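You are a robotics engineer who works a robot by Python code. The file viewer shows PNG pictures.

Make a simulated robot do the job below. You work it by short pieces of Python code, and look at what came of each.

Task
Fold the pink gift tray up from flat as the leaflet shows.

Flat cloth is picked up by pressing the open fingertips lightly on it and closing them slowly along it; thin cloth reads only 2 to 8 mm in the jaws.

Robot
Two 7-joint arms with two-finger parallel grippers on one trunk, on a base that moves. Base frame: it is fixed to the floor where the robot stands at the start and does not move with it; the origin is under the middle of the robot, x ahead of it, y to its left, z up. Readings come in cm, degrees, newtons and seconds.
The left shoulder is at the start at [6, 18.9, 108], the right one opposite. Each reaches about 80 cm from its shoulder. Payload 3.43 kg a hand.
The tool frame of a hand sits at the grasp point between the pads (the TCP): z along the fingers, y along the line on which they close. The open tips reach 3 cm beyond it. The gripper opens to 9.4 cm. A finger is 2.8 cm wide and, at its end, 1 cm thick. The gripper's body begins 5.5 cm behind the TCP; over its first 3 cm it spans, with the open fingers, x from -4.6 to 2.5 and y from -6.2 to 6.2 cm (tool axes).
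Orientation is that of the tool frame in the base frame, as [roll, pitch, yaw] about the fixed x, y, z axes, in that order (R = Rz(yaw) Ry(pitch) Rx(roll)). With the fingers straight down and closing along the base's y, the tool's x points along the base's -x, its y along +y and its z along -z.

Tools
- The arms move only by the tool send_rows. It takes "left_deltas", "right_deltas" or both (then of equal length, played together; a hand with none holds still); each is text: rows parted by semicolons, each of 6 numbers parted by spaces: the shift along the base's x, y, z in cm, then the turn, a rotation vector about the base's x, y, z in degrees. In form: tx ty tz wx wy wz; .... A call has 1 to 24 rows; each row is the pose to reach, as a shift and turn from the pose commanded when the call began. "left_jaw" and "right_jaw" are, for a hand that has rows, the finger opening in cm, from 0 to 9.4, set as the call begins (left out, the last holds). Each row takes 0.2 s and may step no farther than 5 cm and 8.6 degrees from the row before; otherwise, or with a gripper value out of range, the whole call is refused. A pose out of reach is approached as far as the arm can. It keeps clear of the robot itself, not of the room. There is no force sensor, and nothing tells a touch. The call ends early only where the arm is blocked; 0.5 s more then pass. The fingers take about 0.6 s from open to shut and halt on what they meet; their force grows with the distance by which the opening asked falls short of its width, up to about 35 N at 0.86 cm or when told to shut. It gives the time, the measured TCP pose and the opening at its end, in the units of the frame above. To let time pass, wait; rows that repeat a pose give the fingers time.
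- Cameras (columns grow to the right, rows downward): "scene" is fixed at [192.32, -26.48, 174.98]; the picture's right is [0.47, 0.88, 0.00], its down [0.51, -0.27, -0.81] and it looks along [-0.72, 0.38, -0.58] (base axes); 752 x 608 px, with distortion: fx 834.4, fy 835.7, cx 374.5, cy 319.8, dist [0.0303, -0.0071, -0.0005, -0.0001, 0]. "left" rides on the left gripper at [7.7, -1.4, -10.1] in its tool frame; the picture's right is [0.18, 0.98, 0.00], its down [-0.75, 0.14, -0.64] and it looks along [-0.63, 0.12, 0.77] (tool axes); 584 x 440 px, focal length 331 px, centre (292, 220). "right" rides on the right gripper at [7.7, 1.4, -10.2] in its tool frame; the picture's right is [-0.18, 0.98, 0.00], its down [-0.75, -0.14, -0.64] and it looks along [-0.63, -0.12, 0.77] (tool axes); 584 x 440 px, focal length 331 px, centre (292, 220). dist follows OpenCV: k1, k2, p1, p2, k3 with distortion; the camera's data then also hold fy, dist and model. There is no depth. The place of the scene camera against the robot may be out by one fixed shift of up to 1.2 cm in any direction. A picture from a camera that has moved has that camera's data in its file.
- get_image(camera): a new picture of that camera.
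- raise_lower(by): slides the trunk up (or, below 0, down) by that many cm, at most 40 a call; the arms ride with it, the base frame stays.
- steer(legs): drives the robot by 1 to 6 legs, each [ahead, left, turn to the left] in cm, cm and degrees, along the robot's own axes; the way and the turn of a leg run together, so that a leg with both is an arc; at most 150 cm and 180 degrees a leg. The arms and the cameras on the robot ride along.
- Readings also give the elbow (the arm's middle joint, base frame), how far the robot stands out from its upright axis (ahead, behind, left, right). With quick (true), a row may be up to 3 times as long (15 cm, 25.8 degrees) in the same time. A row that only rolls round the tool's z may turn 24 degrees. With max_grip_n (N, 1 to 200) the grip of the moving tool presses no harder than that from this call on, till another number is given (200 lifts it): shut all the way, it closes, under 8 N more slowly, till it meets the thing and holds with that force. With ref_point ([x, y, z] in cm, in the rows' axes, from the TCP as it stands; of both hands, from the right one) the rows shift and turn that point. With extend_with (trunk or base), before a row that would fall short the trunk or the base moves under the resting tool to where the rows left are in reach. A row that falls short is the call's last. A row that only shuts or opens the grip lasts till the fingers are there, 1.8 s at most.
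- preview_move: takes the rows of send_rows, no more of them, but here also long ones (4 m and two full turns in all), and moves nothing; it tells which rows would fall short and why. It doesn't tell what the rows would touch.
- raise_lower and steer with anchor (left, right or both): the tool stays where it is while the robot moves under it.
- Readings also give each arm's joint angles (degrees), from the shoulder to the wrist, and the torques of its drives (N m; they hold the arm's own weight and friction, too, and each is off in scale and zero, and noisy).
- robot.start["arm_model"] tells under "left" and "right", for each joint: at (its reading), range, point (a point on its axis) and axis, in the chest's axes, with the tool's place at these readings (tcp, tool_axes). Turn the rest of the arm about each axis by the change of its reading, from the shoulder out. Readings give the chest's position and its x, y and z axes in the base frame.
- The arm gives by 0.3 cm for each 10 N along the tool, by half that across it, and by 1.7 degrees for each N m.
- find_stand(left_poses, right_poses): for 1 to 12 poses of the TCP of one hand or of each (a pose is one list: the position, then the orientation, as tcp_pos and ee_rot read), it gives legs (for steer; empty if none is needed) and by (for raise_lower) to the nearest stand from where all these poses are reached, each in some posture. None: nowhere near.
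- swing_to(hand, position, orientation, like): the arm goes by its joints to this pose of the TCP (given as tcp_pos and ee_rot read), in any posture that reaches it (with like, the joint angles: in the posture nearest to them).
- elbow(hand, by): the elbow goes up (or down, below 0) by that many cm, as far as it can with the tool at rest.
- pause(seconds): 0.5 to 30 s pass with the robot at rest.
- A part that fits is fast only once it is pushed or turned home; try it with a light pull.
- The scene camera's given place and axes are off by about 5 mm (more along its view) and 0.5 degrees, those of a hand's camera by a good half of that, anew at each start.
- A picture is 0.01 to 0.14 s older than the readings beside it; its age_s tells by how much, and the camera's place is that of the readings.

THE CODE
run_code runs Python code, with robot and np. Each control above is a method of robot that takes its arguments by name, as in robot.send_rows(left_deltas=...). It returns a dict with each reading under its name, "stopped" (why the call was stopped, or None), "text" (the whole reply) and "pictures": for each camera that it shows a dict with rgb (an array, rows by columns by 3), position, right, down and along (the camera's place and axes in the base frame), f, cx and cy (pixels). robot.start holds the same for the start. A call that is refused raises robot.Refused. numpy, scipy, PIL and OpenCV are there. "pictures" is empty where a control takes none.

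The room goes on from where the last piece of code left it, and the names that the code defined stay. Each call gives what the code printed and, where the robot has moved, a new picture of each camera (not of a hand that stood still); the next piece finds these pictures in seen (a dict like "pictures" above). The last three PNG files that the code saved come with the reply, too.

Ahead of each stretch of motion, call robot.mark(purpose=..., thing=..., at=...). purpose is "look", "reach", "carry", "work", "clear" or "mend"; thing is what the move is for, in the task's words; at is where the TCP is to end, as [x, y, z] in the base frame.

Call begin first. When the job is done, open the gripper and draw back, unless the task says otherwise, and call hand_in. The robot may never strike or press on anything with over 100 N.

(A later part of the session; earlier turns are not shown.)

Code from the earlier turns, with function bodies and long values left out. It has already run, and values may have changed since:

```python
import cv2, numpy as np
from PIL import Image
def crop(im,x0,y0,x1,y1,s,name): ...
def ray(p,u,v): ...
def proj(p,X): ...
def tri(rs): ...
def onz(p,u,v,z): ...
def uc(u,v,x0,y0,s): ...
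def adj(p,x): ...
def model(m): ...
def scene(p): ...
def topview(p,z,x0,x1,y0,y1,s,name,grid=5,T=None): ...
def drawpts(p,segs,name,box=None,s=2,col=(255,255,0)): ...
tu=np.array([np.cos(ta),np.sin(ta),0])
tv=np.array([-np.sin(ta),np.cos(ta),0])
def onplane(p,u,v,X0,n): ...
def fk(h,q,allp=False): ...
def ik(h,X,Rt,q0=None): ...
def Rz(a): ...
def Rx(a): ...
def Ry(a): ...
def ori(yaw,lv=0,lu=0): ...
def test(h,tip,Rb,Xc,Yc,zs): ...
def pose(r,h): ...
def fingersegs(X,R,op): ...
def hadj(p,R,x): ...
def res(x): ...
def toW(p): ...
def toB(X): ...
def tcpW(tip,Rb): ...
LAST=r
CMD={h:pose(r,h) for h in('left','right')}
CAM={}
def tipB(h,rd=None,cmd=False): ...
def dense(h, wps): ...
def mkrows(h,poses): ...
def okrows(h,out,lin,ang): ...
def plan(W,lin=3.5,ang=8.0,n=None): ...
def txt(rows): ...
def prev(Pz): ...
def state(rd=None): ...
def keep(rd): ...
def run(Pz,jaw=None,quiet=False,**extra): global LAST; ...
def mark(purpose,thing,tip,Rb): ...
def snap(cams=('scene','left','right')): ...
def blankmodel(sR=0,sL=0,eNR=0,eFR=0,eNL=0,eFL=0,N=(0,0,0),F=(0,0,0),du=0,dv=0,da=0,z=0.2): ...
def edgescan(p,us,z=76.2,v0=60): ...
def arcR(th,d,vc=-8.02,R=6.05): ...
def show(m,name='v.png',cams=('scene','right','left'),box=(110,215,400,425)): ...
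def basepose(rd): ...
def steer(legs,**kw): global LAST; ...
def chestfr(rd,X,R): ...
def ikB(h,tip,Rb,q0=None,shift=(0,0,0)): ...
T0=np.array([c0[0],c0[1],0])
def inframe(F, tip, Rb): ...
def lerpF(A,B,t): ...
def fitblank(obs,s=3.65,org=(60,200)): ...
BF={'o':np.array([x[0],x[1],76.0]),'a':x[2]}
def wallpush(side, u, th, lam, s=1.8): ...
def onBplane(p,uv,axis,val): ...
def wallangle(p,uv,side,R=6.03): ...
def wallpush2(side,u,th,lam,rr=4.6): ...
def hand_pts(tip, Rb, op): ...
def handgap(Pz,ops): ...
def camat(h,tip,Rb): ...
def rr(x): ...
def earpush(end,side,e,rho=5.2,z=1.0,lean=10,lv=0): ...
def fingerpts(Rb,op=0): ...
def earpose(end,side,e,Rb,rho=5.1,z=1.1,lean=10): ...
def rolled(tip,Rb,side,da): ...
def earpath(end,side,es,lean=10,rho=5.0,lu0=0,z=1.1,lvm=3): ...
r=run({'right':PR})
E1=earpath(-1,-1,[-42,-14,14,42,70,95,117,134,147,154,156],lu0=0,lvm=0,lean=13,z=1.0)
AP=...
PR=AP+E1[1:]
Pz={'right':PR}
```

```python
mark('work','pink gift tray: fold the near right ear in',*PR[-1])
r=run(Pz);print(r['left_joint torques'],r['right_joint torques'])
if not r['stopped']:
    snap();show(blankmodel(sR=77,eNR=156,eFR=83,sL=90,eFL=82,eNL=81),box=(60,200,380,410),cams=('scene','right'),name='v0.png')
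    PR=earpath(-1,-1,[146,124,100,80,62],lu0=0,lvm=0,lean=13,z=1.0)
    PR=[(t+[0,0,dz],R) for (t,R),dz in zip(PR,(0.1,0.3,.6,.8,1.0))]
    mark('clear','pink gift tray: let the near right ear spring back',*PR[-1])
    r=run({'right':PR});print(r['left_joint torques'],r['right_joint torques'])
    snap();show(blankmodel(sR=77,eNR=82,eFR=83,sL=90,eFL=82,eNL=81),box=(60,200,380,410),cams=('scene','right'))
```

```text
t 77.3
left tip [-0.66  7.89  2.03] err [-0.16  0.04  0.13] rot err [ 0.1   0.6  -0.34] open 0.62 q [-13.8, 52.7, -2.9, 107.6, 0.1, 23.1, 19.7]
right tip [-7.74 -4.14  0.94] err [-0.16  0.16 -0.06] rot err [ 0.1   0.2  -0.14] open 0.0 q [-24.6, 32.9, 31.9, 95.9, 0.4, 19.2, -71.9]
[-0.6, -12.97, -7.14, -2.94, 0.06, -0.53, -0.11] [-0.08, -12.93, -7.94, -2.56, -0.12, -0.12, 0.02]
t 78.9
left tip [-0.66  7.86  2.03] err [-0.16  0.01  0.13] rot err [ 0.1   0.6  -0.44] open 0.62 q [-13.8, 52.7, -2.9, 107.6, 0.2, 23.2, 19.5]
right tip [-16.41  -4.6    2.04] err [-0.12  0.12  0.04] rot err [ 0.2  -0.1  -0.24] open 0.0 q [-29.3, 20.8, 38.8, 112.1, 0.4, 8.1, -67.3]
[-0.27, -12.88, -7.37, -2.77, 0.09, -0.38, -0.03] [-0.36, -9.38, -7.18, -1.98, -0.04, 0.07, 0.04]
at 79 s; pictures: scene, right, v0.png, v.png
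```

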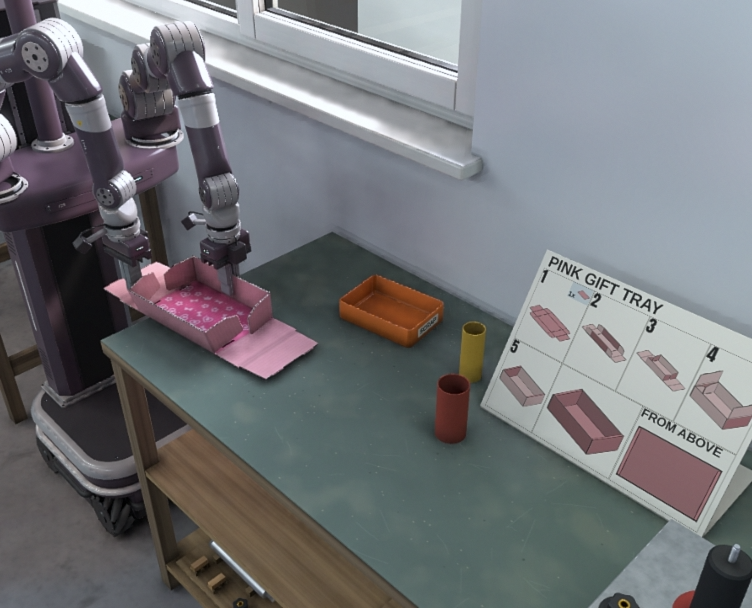

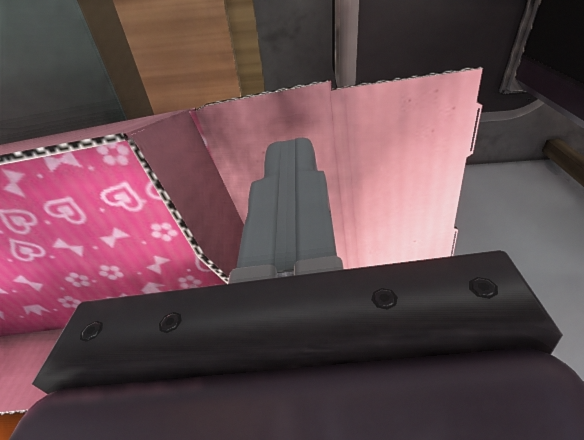

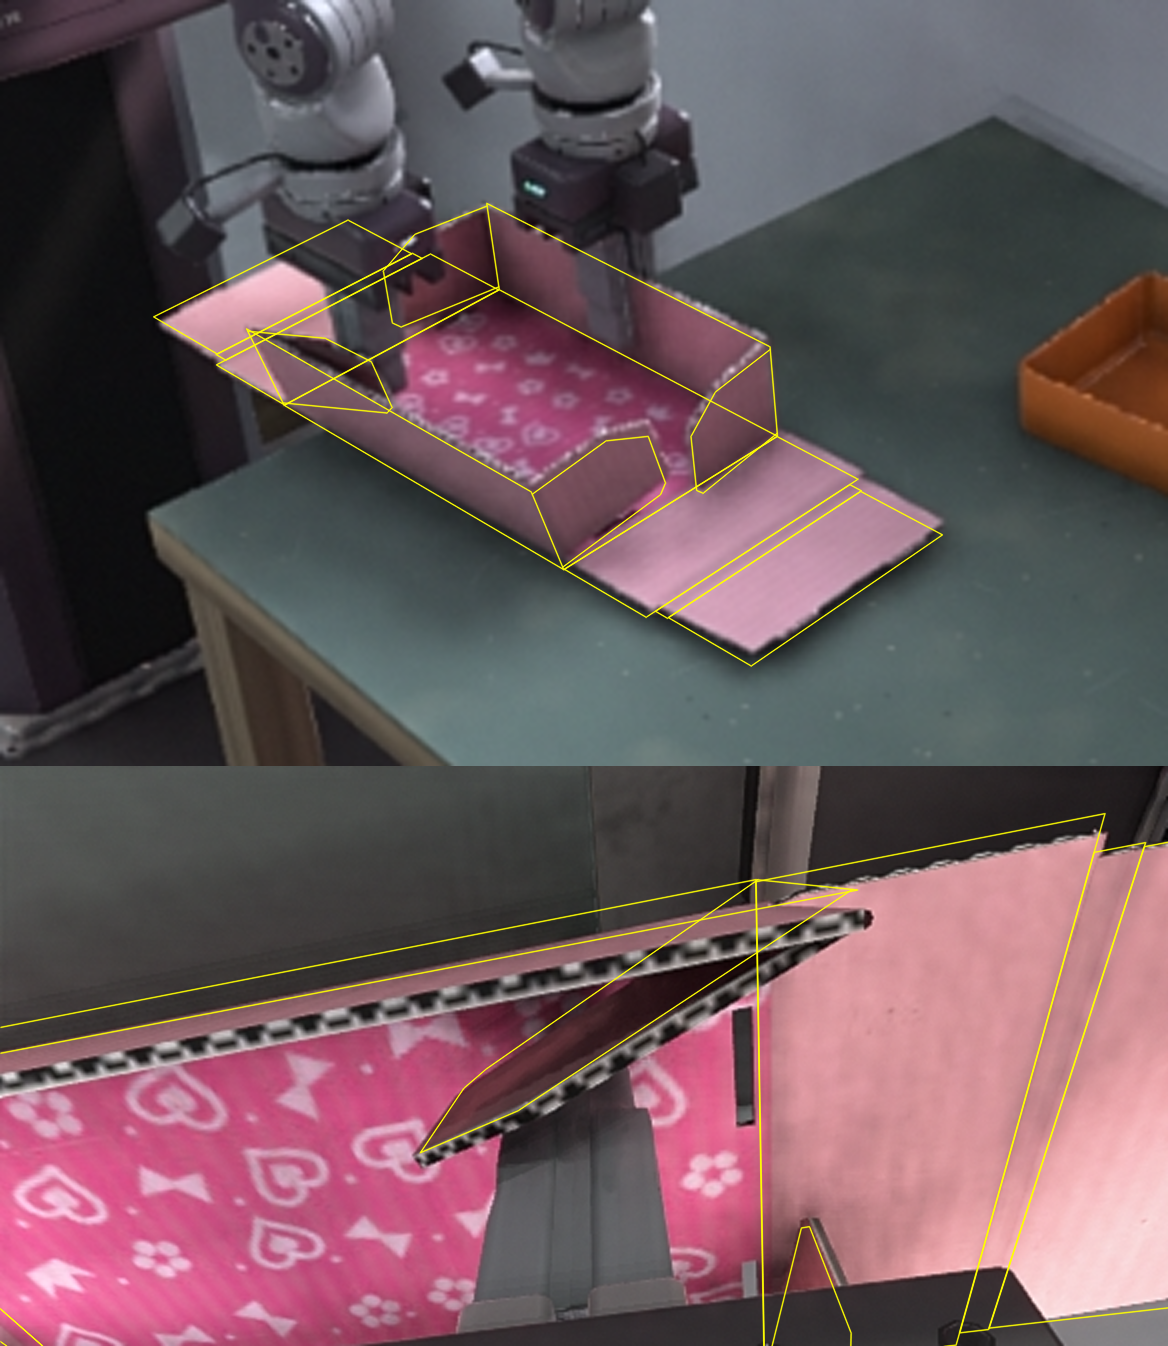

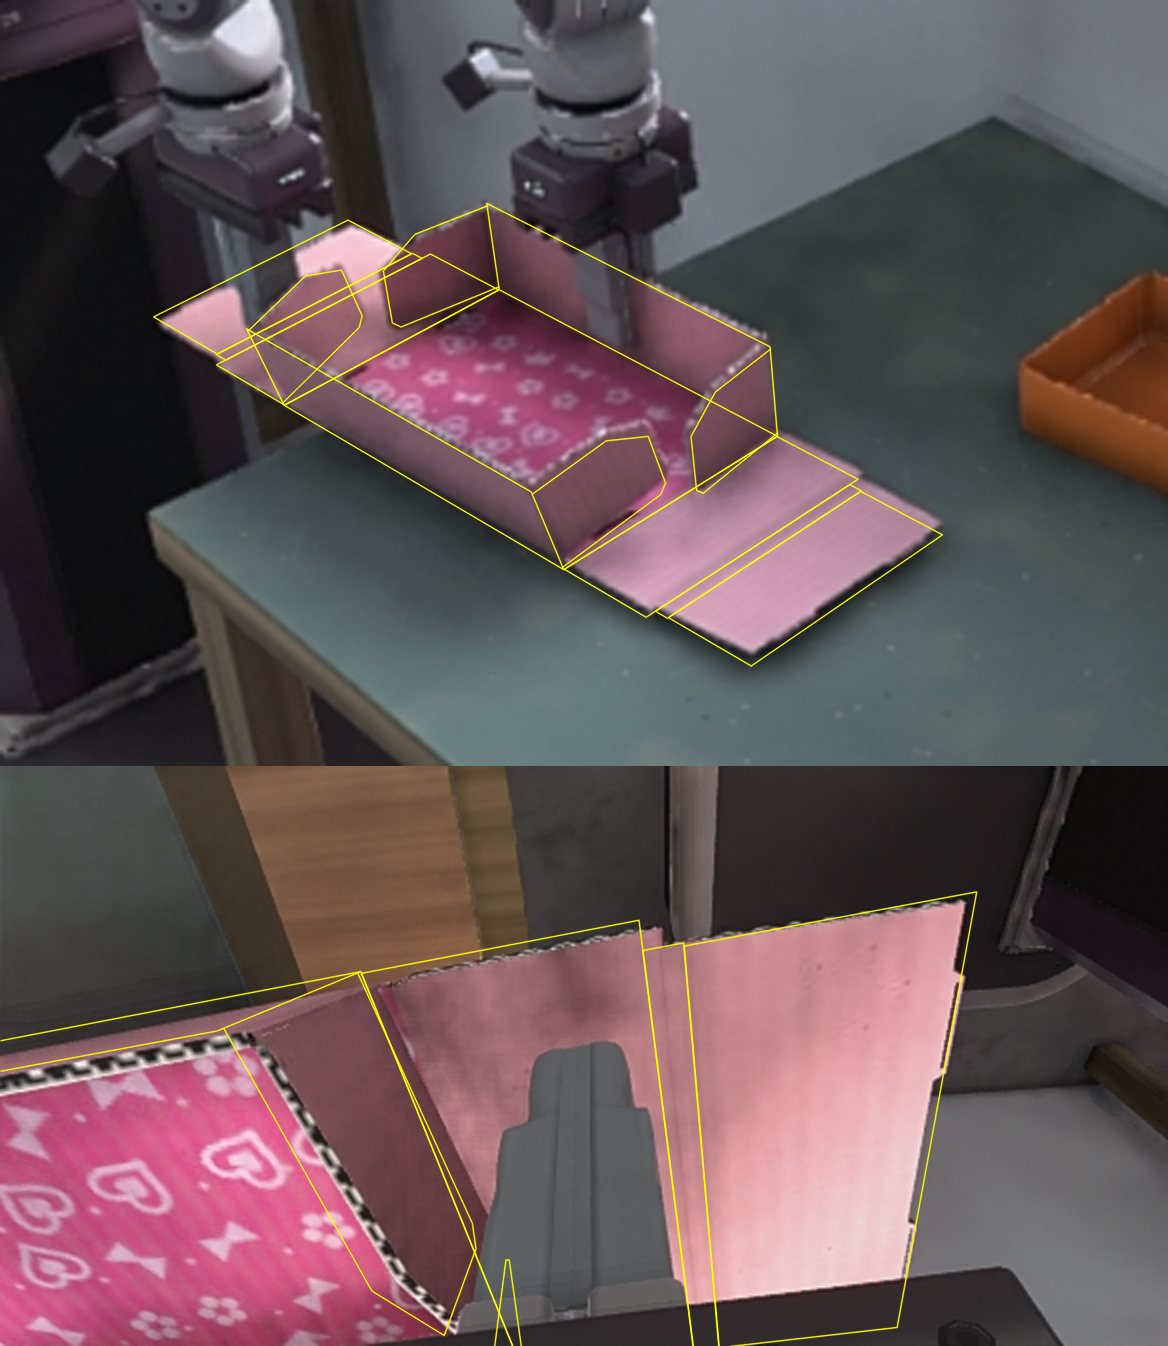

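```python
def blankmodel(sR=0,sL=0,eNR=0,eFR=0,eNL=0,eFL=0,N=(0,0,0),F=(0,0,0),du=0,dv=0,da=0,z=0.2,pitch=0):
    L,LE,W,H,E=12.05,11.75,7.82,6.1,7.15
    out={}
    def T(p): return toW((np.array(p,float)@Ry(-pitch).T+[0,0,z])@Rz(da).T+[du,dv,0])
    out['floor']=T([[-L,-W,0],[L,-W,0],[L,W,0],[-L,W,0],[-L,-W,0]])
    for s,th,en,ef,nm in((-1,sR,eNR,eFR,'R'),(1,sL,eNL,eFL,'L')):
        t=np.radians(th);d=np.array([0,s*np.cos(t),np.sin(t)]);n=np.array([0,-s*np.sin(t),np.cos(t)]);c=np.array([0,s*W,0]);U=np.array([1.,0,0])
        out['side'+nm]=T([c-LE*U,c-LE*U+H*d,c+LE*U+H*d,c+LE*U])
        for k,e,n2 in((-1,en,'N'),(1,ef,'F')):
            a=np.radians(e);g=k*U*np.cos(a)+n*np.sin(a);c2=c+k*LE*U
            out['ear'+n2+nm]=T([c2+.3*d,c2+.3*d+(E-.5)*g,c2+.8*d+E*g,c2+4.4*d+E*g,c2+5.9*d+(E-2.3)*g,c2+5.9*d])
    for k,A,nm in((-1,N,'N'),(1,F,'F')):
        p=np.array([k*L,0,0]);a=0;V=np.array([0,1.,0])
        for (l,w),b,n2 in zip(((6.37,7.75),(0.55,7.2),(5.98,7.2)),A,('out','rim','in')):
            a+=np.radians(b);q=p+l*np.array([k*np.cos(a),0,np.sin(a)])
            out[n2+nm]=T([p-w*V,q-w*V,q+w*V,p+w*V,p-w*V]);p=q
    return out
BF['o']=toW((0,0.1,0))
def flaplift(phi,d,Rb,s=2.3):
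    a=np.radians(phi);c=np.array([-12.05-d*np.cos(a)-.2*np.sin(a),-7.2,d*np.sin(a)-.3*np.cos(a)])
    k=min(1,max(phi,0)/15)
    # finger point: inner face (tool -x), side towards the tray, s behind the tip
    yy=np.sign(Rb[0,1])*k
    return c-Rb@np.array([-1.4,yy,-s]),Rb
R0=ori(87,-28,10)
SW=[flaplift(p,d,ori(87,-28,lu),s) for p,d,lu,s in((-3,10.2,10,2),(6,10.2,10,2),(18,10.2,9,2.1),(32,10.2,7,2.3),(47,10.1,4,2.6),(62,10,1,3),(76,9.8,-2,3.2),(88,9.6,-4,3.3),(96,9.5,-5,3.3),(100,9.5,-5,3.3))]
AP=plan({'right':[((-18.8,-8.3,2.4),ori(89,-12,4)),((-21.5,-10.2,0.3),ori(87,-24,9)),((-22.2,-9.2,-2.7),R0),SW[0]]},lin=3,ang=7)['right']
PR=AP+SW[1:];Pz={'right':PR};prev(Pz);print(handgap(Pz,{'left':0.6,'right':0}))
q=LAST['right_joint angles']
for t,R in PR:
    q,e=ikB('right',t,R,q);print(t,np.round(q),round(e,2))
show(blankmodel(sR=77,eNR=82,eFR=83,sL=90,eFL=82,eNL=81,pitch=1.2,z=.4),box=(60,200,380,410),cams=('scene','right'))
```

```text
16 rows; every row is in reach
[ 8.5 11.  13.5 16.  17.4 17.8 16.9 16.6 16.1 15.1 14.1 13.  12.2 11.8 11.7 11.6]
[-17.09  -6.15   2.28] [-24.  11.  53. 106.  20.  12. -92.] 0.0
[-18.18  -7.64   2.39] [ -16.    2.   64.  100.   33.   18. -111.] 0.0
[-19.51  -8.94   2.22] [  -8.   -2.   71.   97.   40.   24. -125.] 0.0
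[-20.99 -10.02   1.05] [  -1.   -1.   76.   93.   43.   30. -136.] 0.0
[-21.8  -10.02  -0.82] [   3.    4.   80.   87.   46.   33. -143.] 0.0
[-22.24  -9.11  -2.77] [   3.    8.   83.   82.   50.   34. -147.] 0.0
[-22.65  -7.52  -3.22] [  -0.    7.   85.   81.   54.   33. -148.] 0.0
[-23.03  -7.53  -1.55] [  -0.    3.   84.   86.   53.   34. -147.] 0.0
[-23.2   -7.49   0.55] [  -0.   -2.   82.   91.   53.   34. -146.] 0.0
[-22.15  -7.38   2.62] [  -0.   -6.   80.   95.   52.   35. -144.] 0.0
[-20.34  -7.21   4.33] [  -1.   -9.   78.   96.   53.   35. -143.] 0.0
[-18.05  -6.99   5.42] [  -1.  -10.   76.   95.   54.   35. -142.] 0.0
[-15.57  -6.87   5.95] [  -2.   -9.   76.   92.   56.   35. -142.] 0.0
[-13.42  -6.81   5.98] [  -2.   -7.   76.   89.   57.   34. -141.] 0.0
[-12.04  -6.8    5.86] [  -2.   -5.   75.   86.   58.   34. -141.] 0.0
[-11.38  -6.8    5.79] [  -3.   -4.   74.   85.   57.   34. -140.] 0.0
at 79 s; pictures: scene, v.png
```

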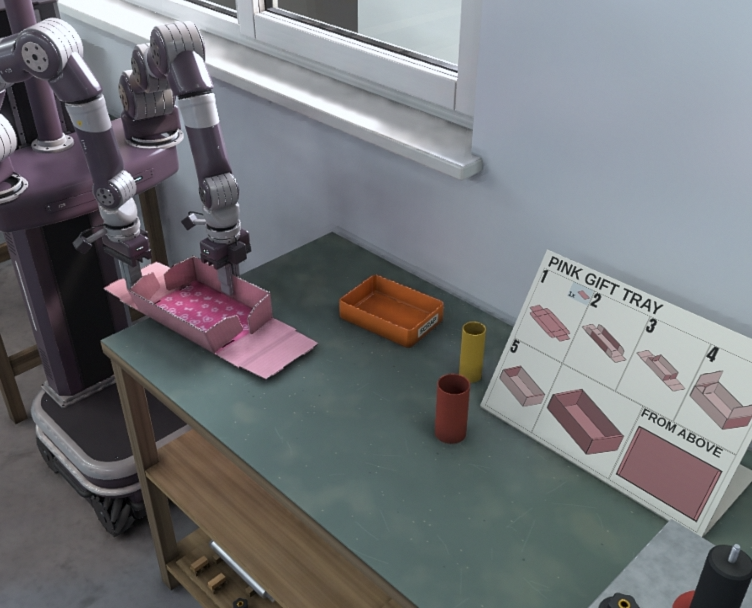

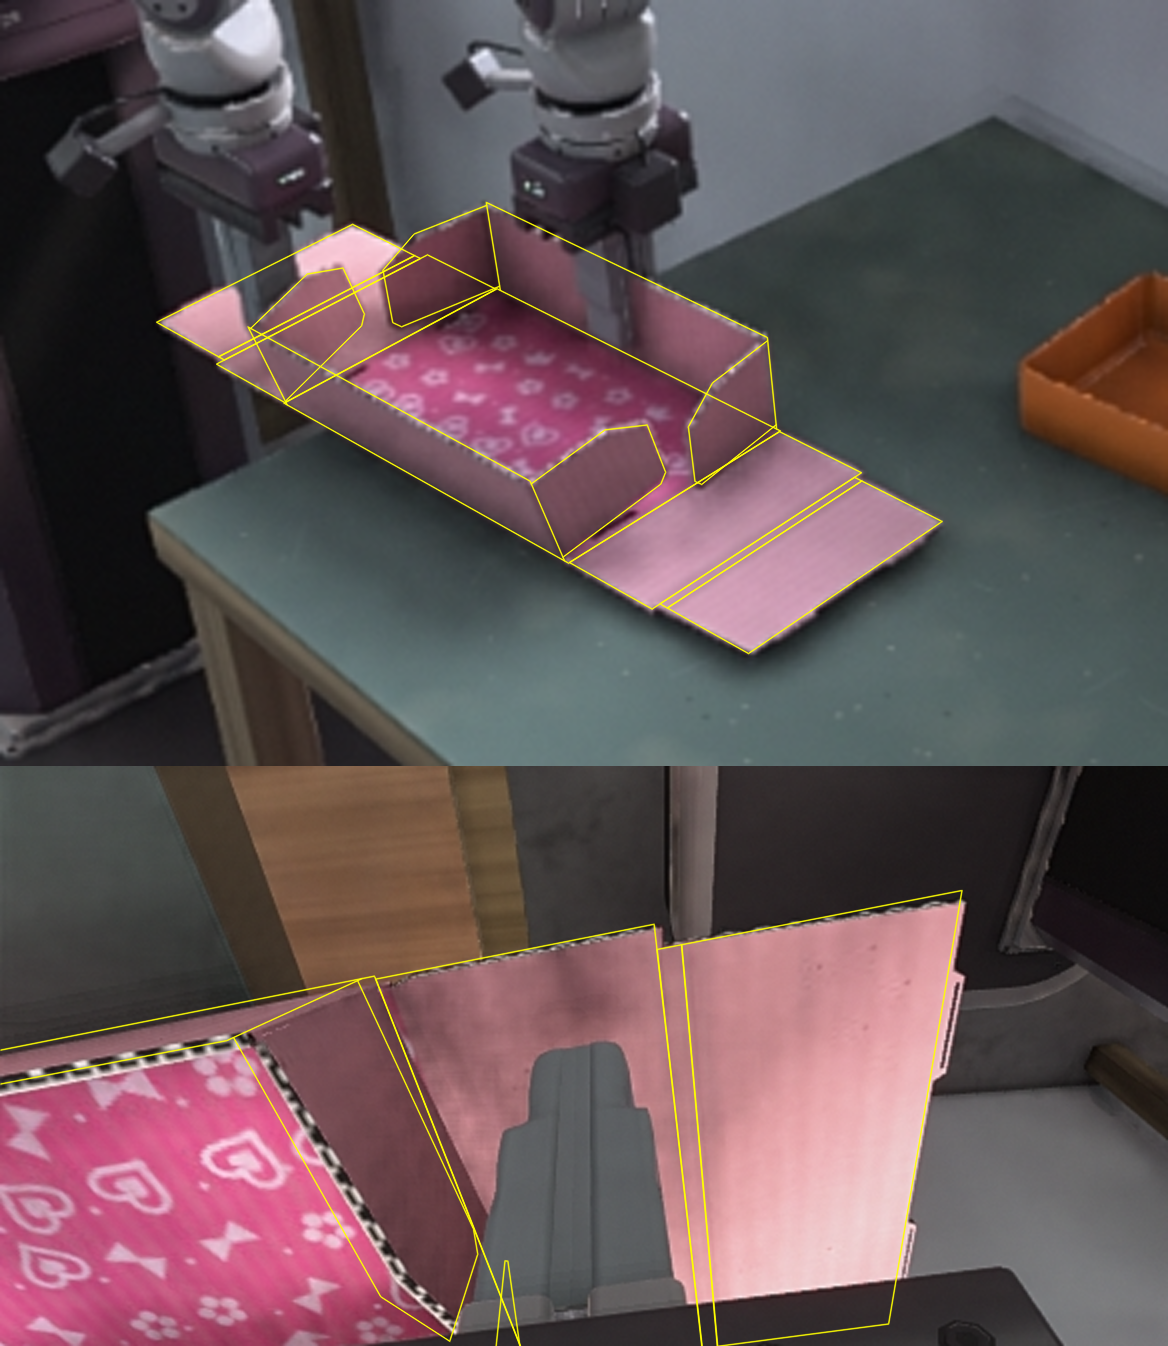

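```python
SW=[flaplift(p,d,ori(87,-28,lu),s) for p,d,lu,s in((-3,10.2,10,2),(6,10.3,10,2.1),(18,10.5,9,2.2),(32,10.8,7,2.3),(47,11,4,2.4),(61,11.2,1,2.4),(74,11.3,-2,2.4),(85,11.3,-4,2.4),(92,11.3,-5,2.4),(95,11.3,-5,2.4))]
AP=plan({'right':[((-18.8,-8.3,2.4),ori(89,-12,4)),((-21.5,-10.2,0.3),ori(87,-24,9)),((-22.2,-9.2,-2.7),R0),SW[0]]},lin=3,ang=7)['right']
PR=AP+SW[1:];Pz={'right':PR};prev(Pz);print(np.array([p[0] for p in SW]))
mark('work','pink gift tray: fold the near end wall up',*PR[-1])
r=run(Pz);print(r['left_joint torques'],r['right_joint torques'])
snap();show(blankmodel(sR=77,eNR=88,eFR=83,sL=90,eFL=82,eNL=88,pitch=1.2,z=.4,N=(88,8,8)),box=(60,200,380,410))
```

```text
16 rows; every row is in reach
[[-22.65  -7.52  -3.22]
 [-23.14  -7.48  -1.62]
 [-23.5   -7.45   0.56]
 [-22.66  -7.38   2.94]
 [-20.93  -7.3    5.16]
 [-18.77  -7.27   6.92]
 [-16.34  -7.24   8.  ]
 [-14.14  -7.23   8.42]
 [-12.71  -7.22   8.48]
 [-12.12  -7.22   8.46]]
t 82.3
left tip [-0.4   7.83  2.01] err [0.1  0.08 0.11] rot err [0.2  0.6  0.06] open 0.62 q [-13.7, 51.7, -0.6, 106.1, 0.1, 23.4, 20.0]
right tip [-12.29  -7.12   8.56] err [-0.17  0.11  0.1 ] rot err [-0.11  0.18 -0.05] open 0.0 q [-1.6, -2.0, 61.1, 98.5, 58.1, 33.7, -142.8]
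[-2.73, -12.74, -6.99, -2.14, 0.13, 0.0, -0.19] [-0.67, -9.12, -9.41, -4.5, 0.92, 0.35, -0.03]
at 82 s; pictures: scene, right, v.png
```

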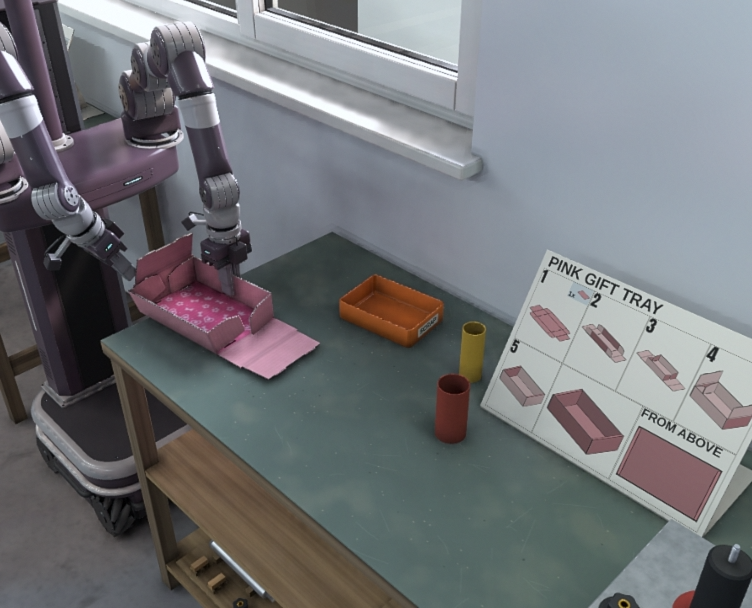

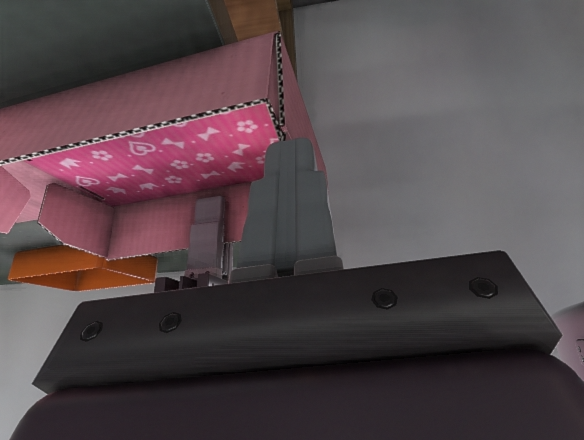

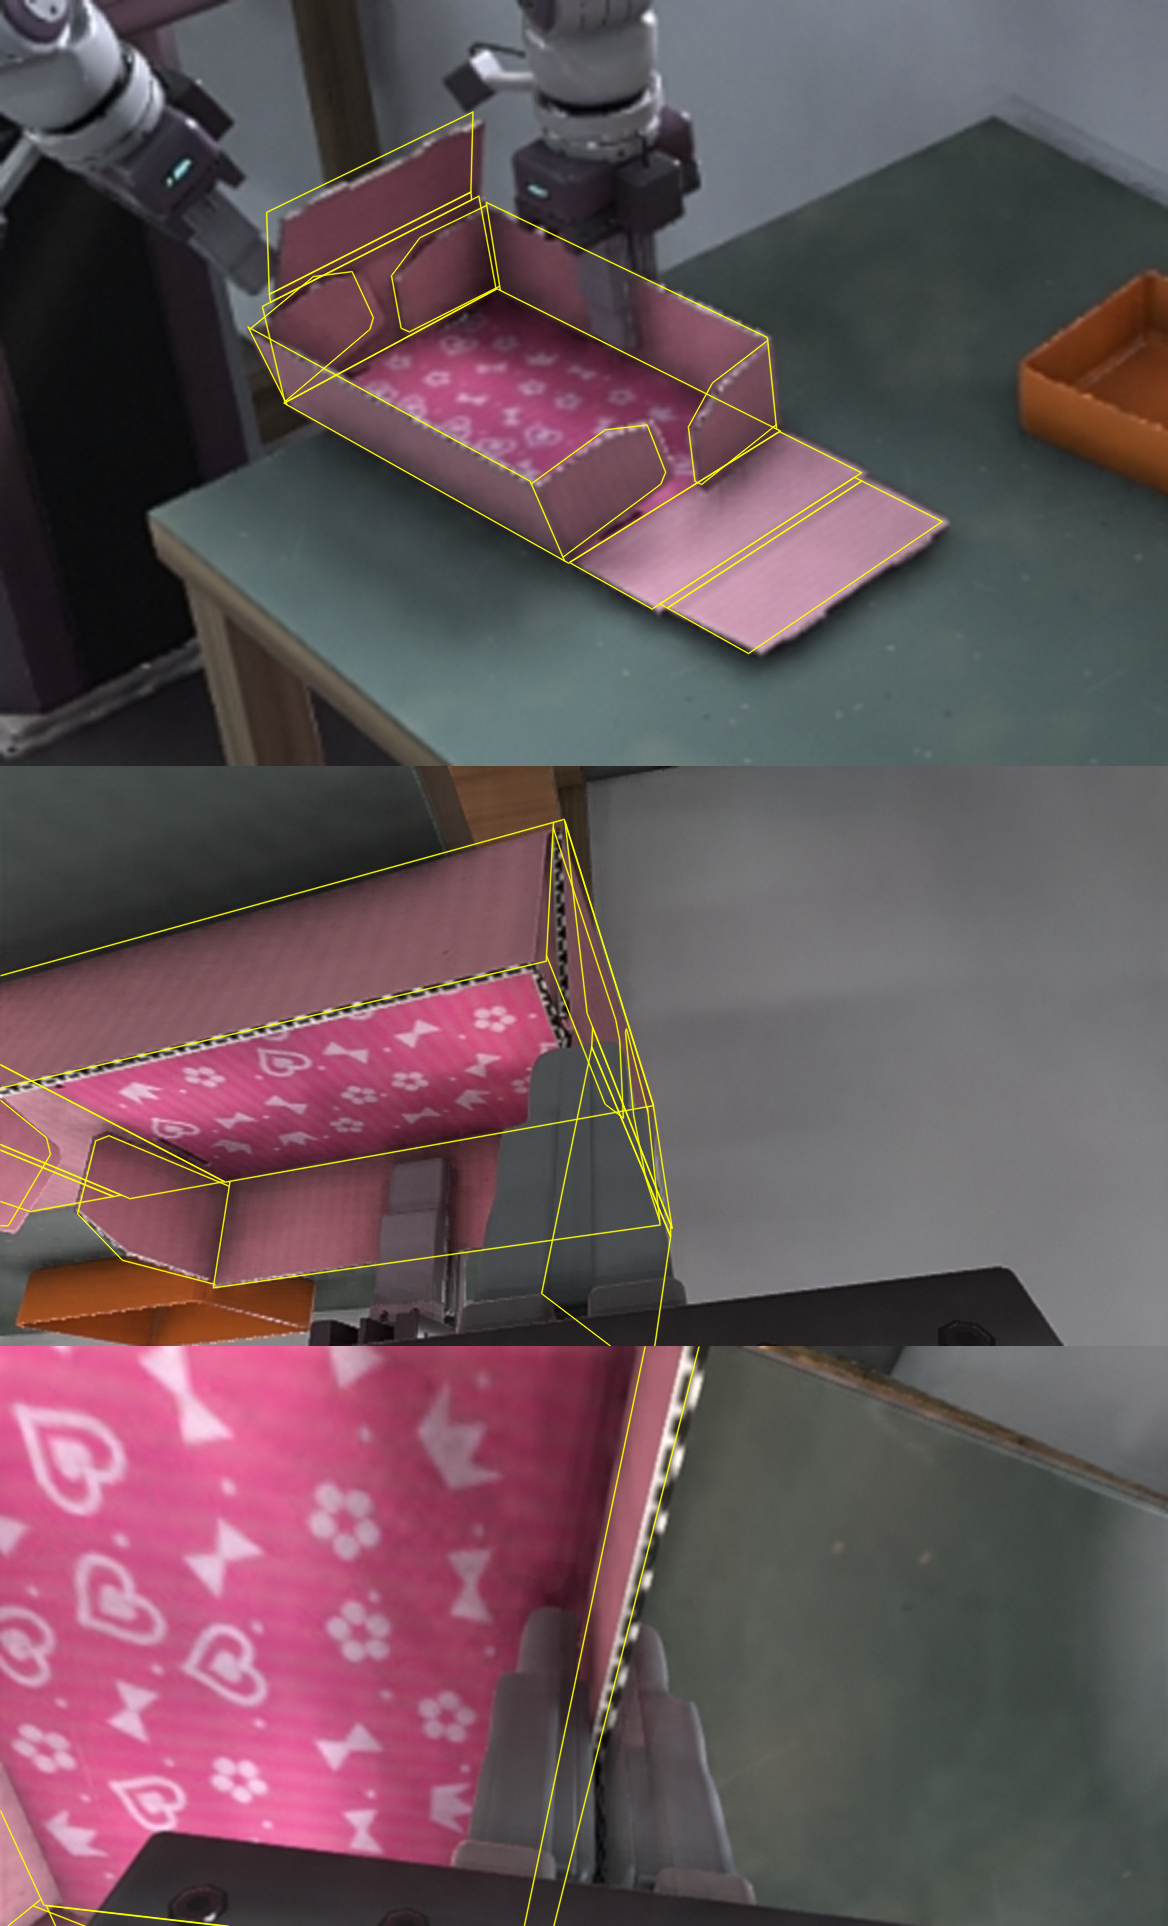

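```python
tl,Rl=tipB('left',cmd=True);print(tl)
PR=plan({'right':[((-14.2,-7.8,8.2),ori(87,-27,-3)),((-15.5,-11.5,7.8),ori(84,-22,0)),((-13,-17,8),ori(75,-12,0))]},lin=3,ang=7)['right']
n=len(PR)
PL=[(tl+[0,0,.55*min(1,max(0,(i-1)/3))],ori(0,0,1.7*min(1,max(0,(i-1)/3)))) for i in range(n)]
Pz={'left':PL,'right':PR};prev(Pz)
mark('clear','pink gift tray: near end wall',*PR[-1])
r=run(Pz);print(r['left_joint torques'])
snap();show(blankmodel(sR=77,eNR=82,eFR=83,sL=90,eFL=82,eNL=82,z=.4,N=(62,8,8)),box=(60,200,380,410),cams=('scene','right'))
```

```text
[-0.5   7.75  1.9 ]
5 rows; every row is in reach
t 83.8
left tip [-0.65  7.64  2.4 ] err [-0.15 -0.11 -0.05] rot err [ 0.1  -0.2  -0.24] open 0.62 q [-13.7, 51.3, -0.9, 106.0, 0.9, 24.9, 19.1]
right tip [-13.17 -16.99   8.04] err [-0.17  0.01  0.04] rot err [ 0.36 -0.25 -0.05] open 0.0 q [5.7, 6.0, 46.3, 105.3, 27.1, 27.4, -111.7]
[-0.04, -14.54, -8.13, -2.47, 0.05, 0.17, -0.07]
at 84 s; pictures: scene, right, left, v.png
```

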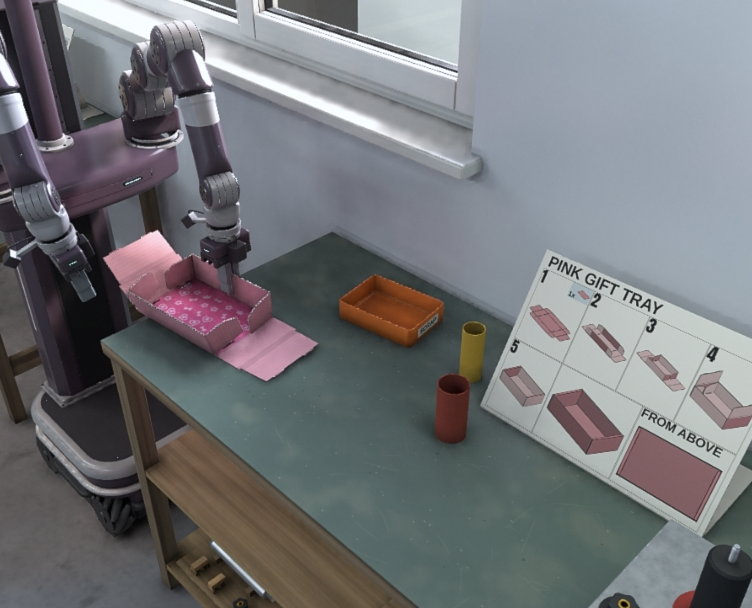

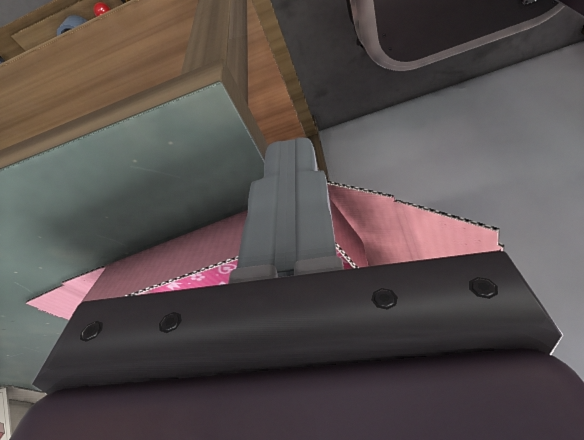

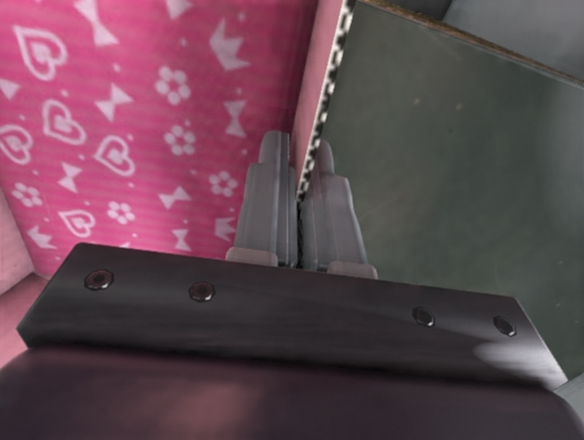

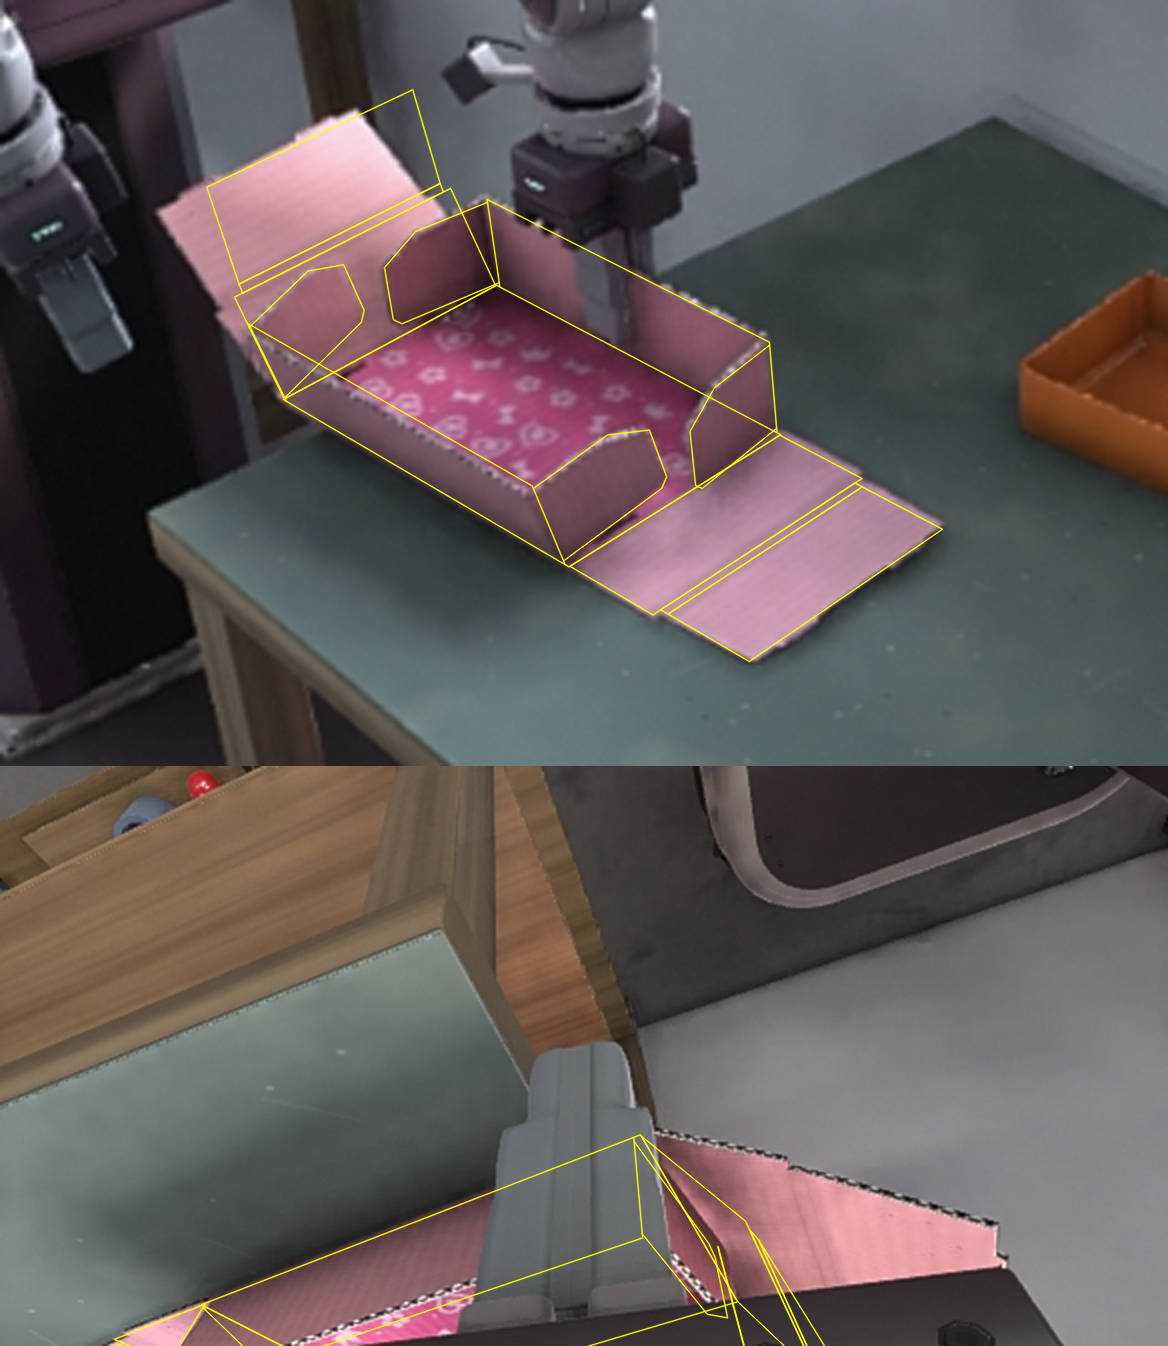

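```python
X,_=pose(LAST,'left')
robot.mark(purpose='carry',thing='pink gift tray: onto the table',at=[round(float(v),1) for v in X+7.3*tu])
tL0,RL0=tipB('left');tR0,RR0=tipB('right');cmdB={h:tipB(h,cmd=True) for h in CMD}
r,(p0,a0,p1,a1)=steer([[7.3,0,0]])
print(r['stopped'],r['robot x, y, heading'])
# carry the tray frame along with the left hand
X1,R1_=pose(r,'left');tipW=X1+3*R1_[:,2]
da=np.degrees(np.arctan2(*((R1_@(Rz(BF['a'])@RL0).T)[:2,0][::-1])));BF['a']+=da
BF['o']=np.r_[(tipW-Rz(BF['a'])@tL0)[:2],76.0]
if not r['stopped']:
    for h in CMD: CMD[h]=tcpW(*cmdB[h])
else:
    for h in CMD: CMD[h]=pose(r,h)
print(BF,'table u,v',(BF['o']-T0)@tu,(BF['o']-T0)@tv);state()
snap();show(blankmodel(sR=77,eNR=82,eFR=83,sL=90,eFL=82,eNL=82,z=.4,N=(42,2,2)),box=(60,200,380,410),cams=('scene','right'))
```

```text
None [14.55, -5.31, 16.3]
{'o': array([58.87,  9.6 , 76.  ]), 'a': np.float64(22.53746487259298)} table u,v 15.23118408125595 19.80640126844044
left tip [-0.65  7.64  2.27] err [-0.15 -0.11 -0.18] rot err [ 0.1   0.1  -0.24] open 0.62 q [-13.6, 51.6, -1.0, 105.5, 1.2, 25.5, 18.6]
right tip [-13.13 -17.29   7.97] err [-0.13 -0.29 -0.03] rot err [ 0.22 -0.01 -0.01] open 0.0 q [5.7, 6.2, 46.0, 105.1, 26.8, 27.5, -111.3]
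at 85 s; pictures: scene, right, left, v.png
```

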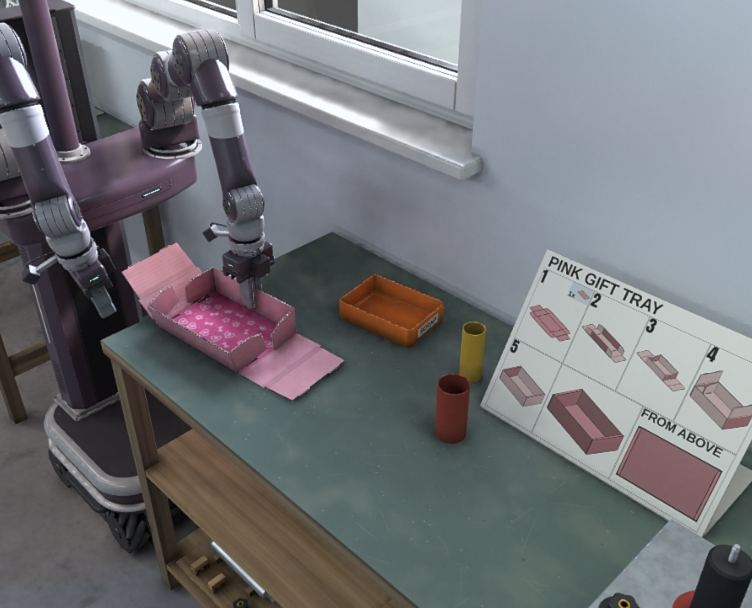

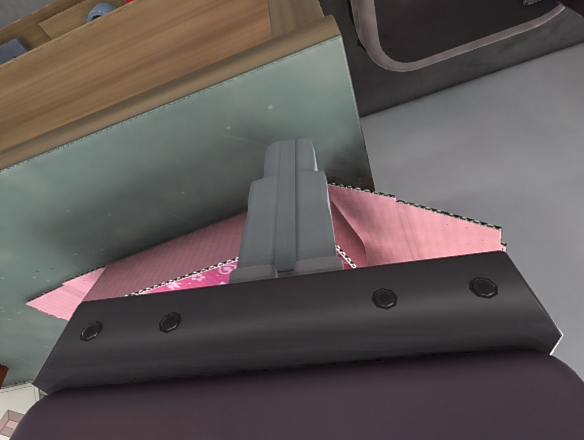

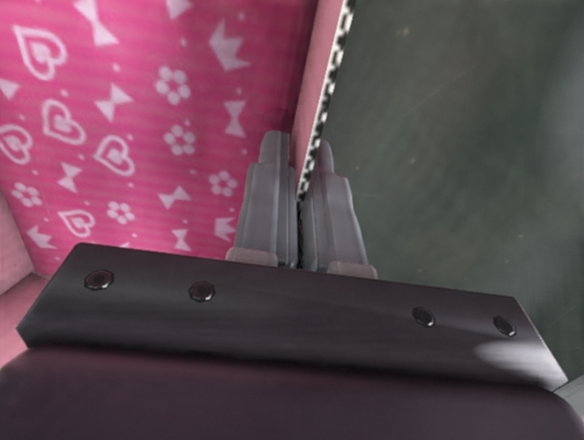

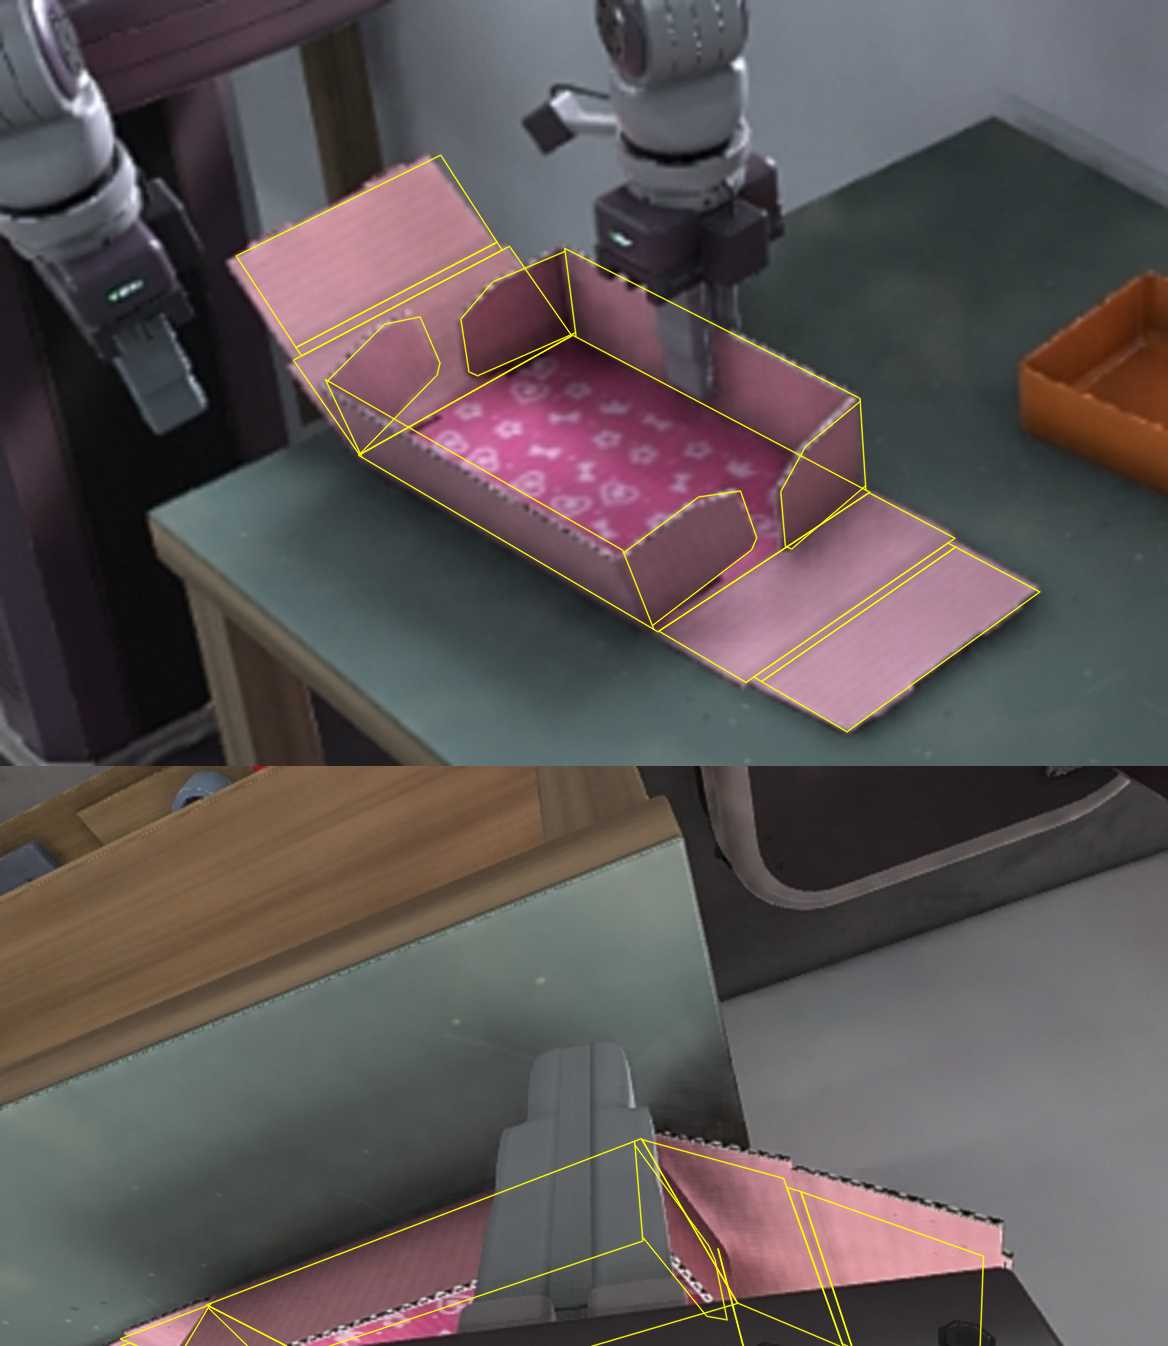

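```python
NB={'o':T0+11.5*tu+15.5*tv+[0,0,76.0],'a':-73.5}
tl,Rl=tipB('left',cmd=True)
n=16;x=np.arange(1,n+1)/n;ss=0.55*x+0.45*(3*x**2-2*x**3)
PL=[inframe(lerpF(BF,NB,s),tl+[0,0,0.15*min(1,i/2)-(0.35 if i==n-2 else 0.7 if i==n-1 else 0)],Rl) for i,s in enumerate(ss)]
PR=plan({'right':[inframe(NB,(19,-8,8),ori(115,0,25)),inframe(NB,(28.6,1,4.2),ori(90,0,45))]},n=n)['right']
Pz={'left':PL,'right':PR};prev(Pz);print(handgap(Pz,{'left':.6,'right':4}))
print([okrows(h,mkrows(h,Pz[h])[1],5,8.6) for h in Pz])
for i,s in enumerate(ss):
    F=lerpF(BF,NB,s);print(np.round((toW(PR[i][0])-F['o'])@Rz(F['a']),1),end=' ')
for h in Pz:
    q=LAST[h+'_joint angles']
    for t,R in Pz[h]: q,e=ikB(h,t,R,q)
    print(h,np.round(q),e)
```

```text
16 rows; right hand would fall short: row 14, 15, 16 (row 14: joint 6 at its end (1 is at the shoulder); short by 1.2 cm and 2.0 degrees; another posture of the arm reaches the last pose; with extend_with the robot looks for a place from which the rows are in reach)
[19.3 19.8 20.3 20.7 21.2 21.8 21.9 22.1 21.8 21.5 21.3 21.3 21.7 22.  22.2 22.8]
[True, True]
[-11.9 -17.7   8. ] [-10.4 -18.5   8. ] [ -8.6 -19.4   8. ] [ -6.4 -20.3   8. ] [ -3.8 -21.    8. ] [ -0.9 -21.5   8. ] [  2.3 -21.6   8. ] [  5.7 -21.3   8. ] [  9.  -20.5   8. ] [ 12.3 -19.2   8. ] [ 15.9 -17.    7.6] [ 19.5 -13.9   7. ] [ 22.8 -10.2   6.3] [25.4 -6.2  5.5] [27.3 -2.4  4.8] [28.6  1.   4.2] left [-26.  65.  -7.  83.  -2.  40. -62.] 1.858566877496286e-05
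right [ 36.  66. -12. 100.  42.  55. -68.] 2.712385308864405
at 85 s; pictures: scene
```

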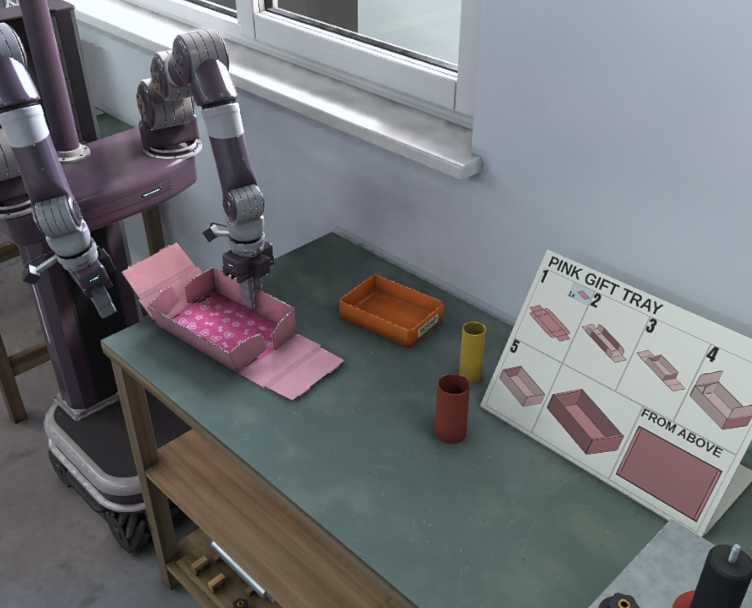

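```python
def endpose(end,pt,which,tau,w,v=1.0,lv=0):
    # pt=(x outward from the end crease, z); which: 'Bu' back corner of the inner finger, 'Pl' pad corner of the outer finger
    t=np.radians(tau);a=np.array([-np.cos(t),np.sin(t)])
    T=np.array(pt,float)+({'Bu':-(w/2+1),'Pu':-w/2,'Pl':w/2,'T':0}[which])*a
    return np.array([end*(12.05+T[0]),v,T[1]]),ori(90,lv,end*tau)
def rampBu(phi,tau,s=1.8):
    p,t=np.radians(phi),np.radians(tau)
    e=np.array([12.9*np.cos(p)+.2*np.sin(p),.2+12.9*np.sin(p)-.2*np.cos(p)])
    return e-s*np.array([np.sin(t),np.cos(t)])
def sweep(end,tau,w=4,start=-3,tauB=None):
    tauB=tauB or tau
    out=[endpose(end,rampBu(p,tau),'Bu',tau,w) for p in(-3,5,17,30,43,56) if p>=start]
    for pt,k in(((3.7,10.4),.3),((1.3,10.6),.6),((-0.7,10.1),.9),((-2.4,9.2),1)): out.append(endpose(end,pt,'Bu',tau+(tauB-tau)*k,w))
    out.append(endpose(end,(0.3,5.2),'Pl',tauB,w))
    return out
def chk(h,poses,q,F=None,shift=(0,0,0)):
    for t,R in poses:
        if F: t,R=inframe(F,t,R)
        q,e=ikB(h,t,R,q,shift);print('  ',np.round(q),round(e,2))
    return q
SWp=sweep(1,30,tauB=36);print(np.array([p[0] for p in SWp]))
q=chk('right',[endpose(1,(16,4),'T',30,4)]+SWp+[endpose(1,(0.4,4.3),'Pl',0,4),endpose(1,(-0.3,1.3),'T',0,4)],[25,40,30,90,30,45,-50],NB)
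print('left, near end')
SWl=sweep(-1,30,start=30,tauB=36)
q=chk('left',SWl+[endpose(-1,(0.4,4.3),'Pl',0,4)],[25,40,30,90,30,45,-50],NB)
```

```text
[[26.62  1.   -3.73]
 [26.62  1.   -1.93]
 [26.14  1.    0.72]
 [25.02  1.    3.42]
 [23.32  1.    5.79]
 [21.13  1.    7.72]
 [18.3   1.    8.82]
 [15.85  1.    8.94]
 [13.8   1.    8.36]
 [12.08  1.    7.44]
 [10.73  1.    6.38]]
   [ 32.  45.  24.  79.  32.  54. -56.] 0.0
   [ 30.  56.  26.  73.  36.  47. -60.] 0.0
   [ 30.  53.  26.  75.  35.  48. -59.] 0.0
   [ 29.  48.  26.  78.  35.  49. -58.] 0.0
   [ 28.  44.  26.  81.  35.  50. -56.] 0.0
   [ 26.  39.  26.  85.  36.  50. -54.] 0.0
   [ 23.  35.  26.  88.  37.  50. -52.] 0.0
   [ 21.  33.  26.  90.  40.  50. -52.] 0.0
   [ 18.  32.  27.  91.  43.  50. -53.] 0.0
   [ 16.  32.  29.  92.  47.  50. -55.] 0.0
   [ 14.  33.  30.  91.  50.  48. -56.] 0.0
   [ 12.  34.  31.  91.  52.  47. -57.] 0.0
   [-9. 28. 33. 92. -0. 27.  9.] 0.0
   [-7. 32. 35. 90. -0. 23.  7.] 0.0
left, near end
   [ 22.  39.  29.  86.  41.  45. -56.] 0.0
   [ 20.  35.  29.  89.  41.  46. -54.] 0.0
   [ 17.  31.  29.  92.  42.  46. -51.] 0.0
   [ 14.  29.  29.  93.  45.  46. -51.] 0.0
   [ 11.  29.  30.  94.  49.  46. -52.] 0.0
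   [  9.  30.  31.  93.  53.  46. -53.] 0.0
   [  7.  31.  32.  93.  56.  45. -55.] 0.0
   [  5.  32.  33.  92.  59.  43. -56.] 0.0
   [-16.  29.  33.  89.   0.  28.  16.] 0.0
at 85 s; pictures: none, as the robot has not moved
```

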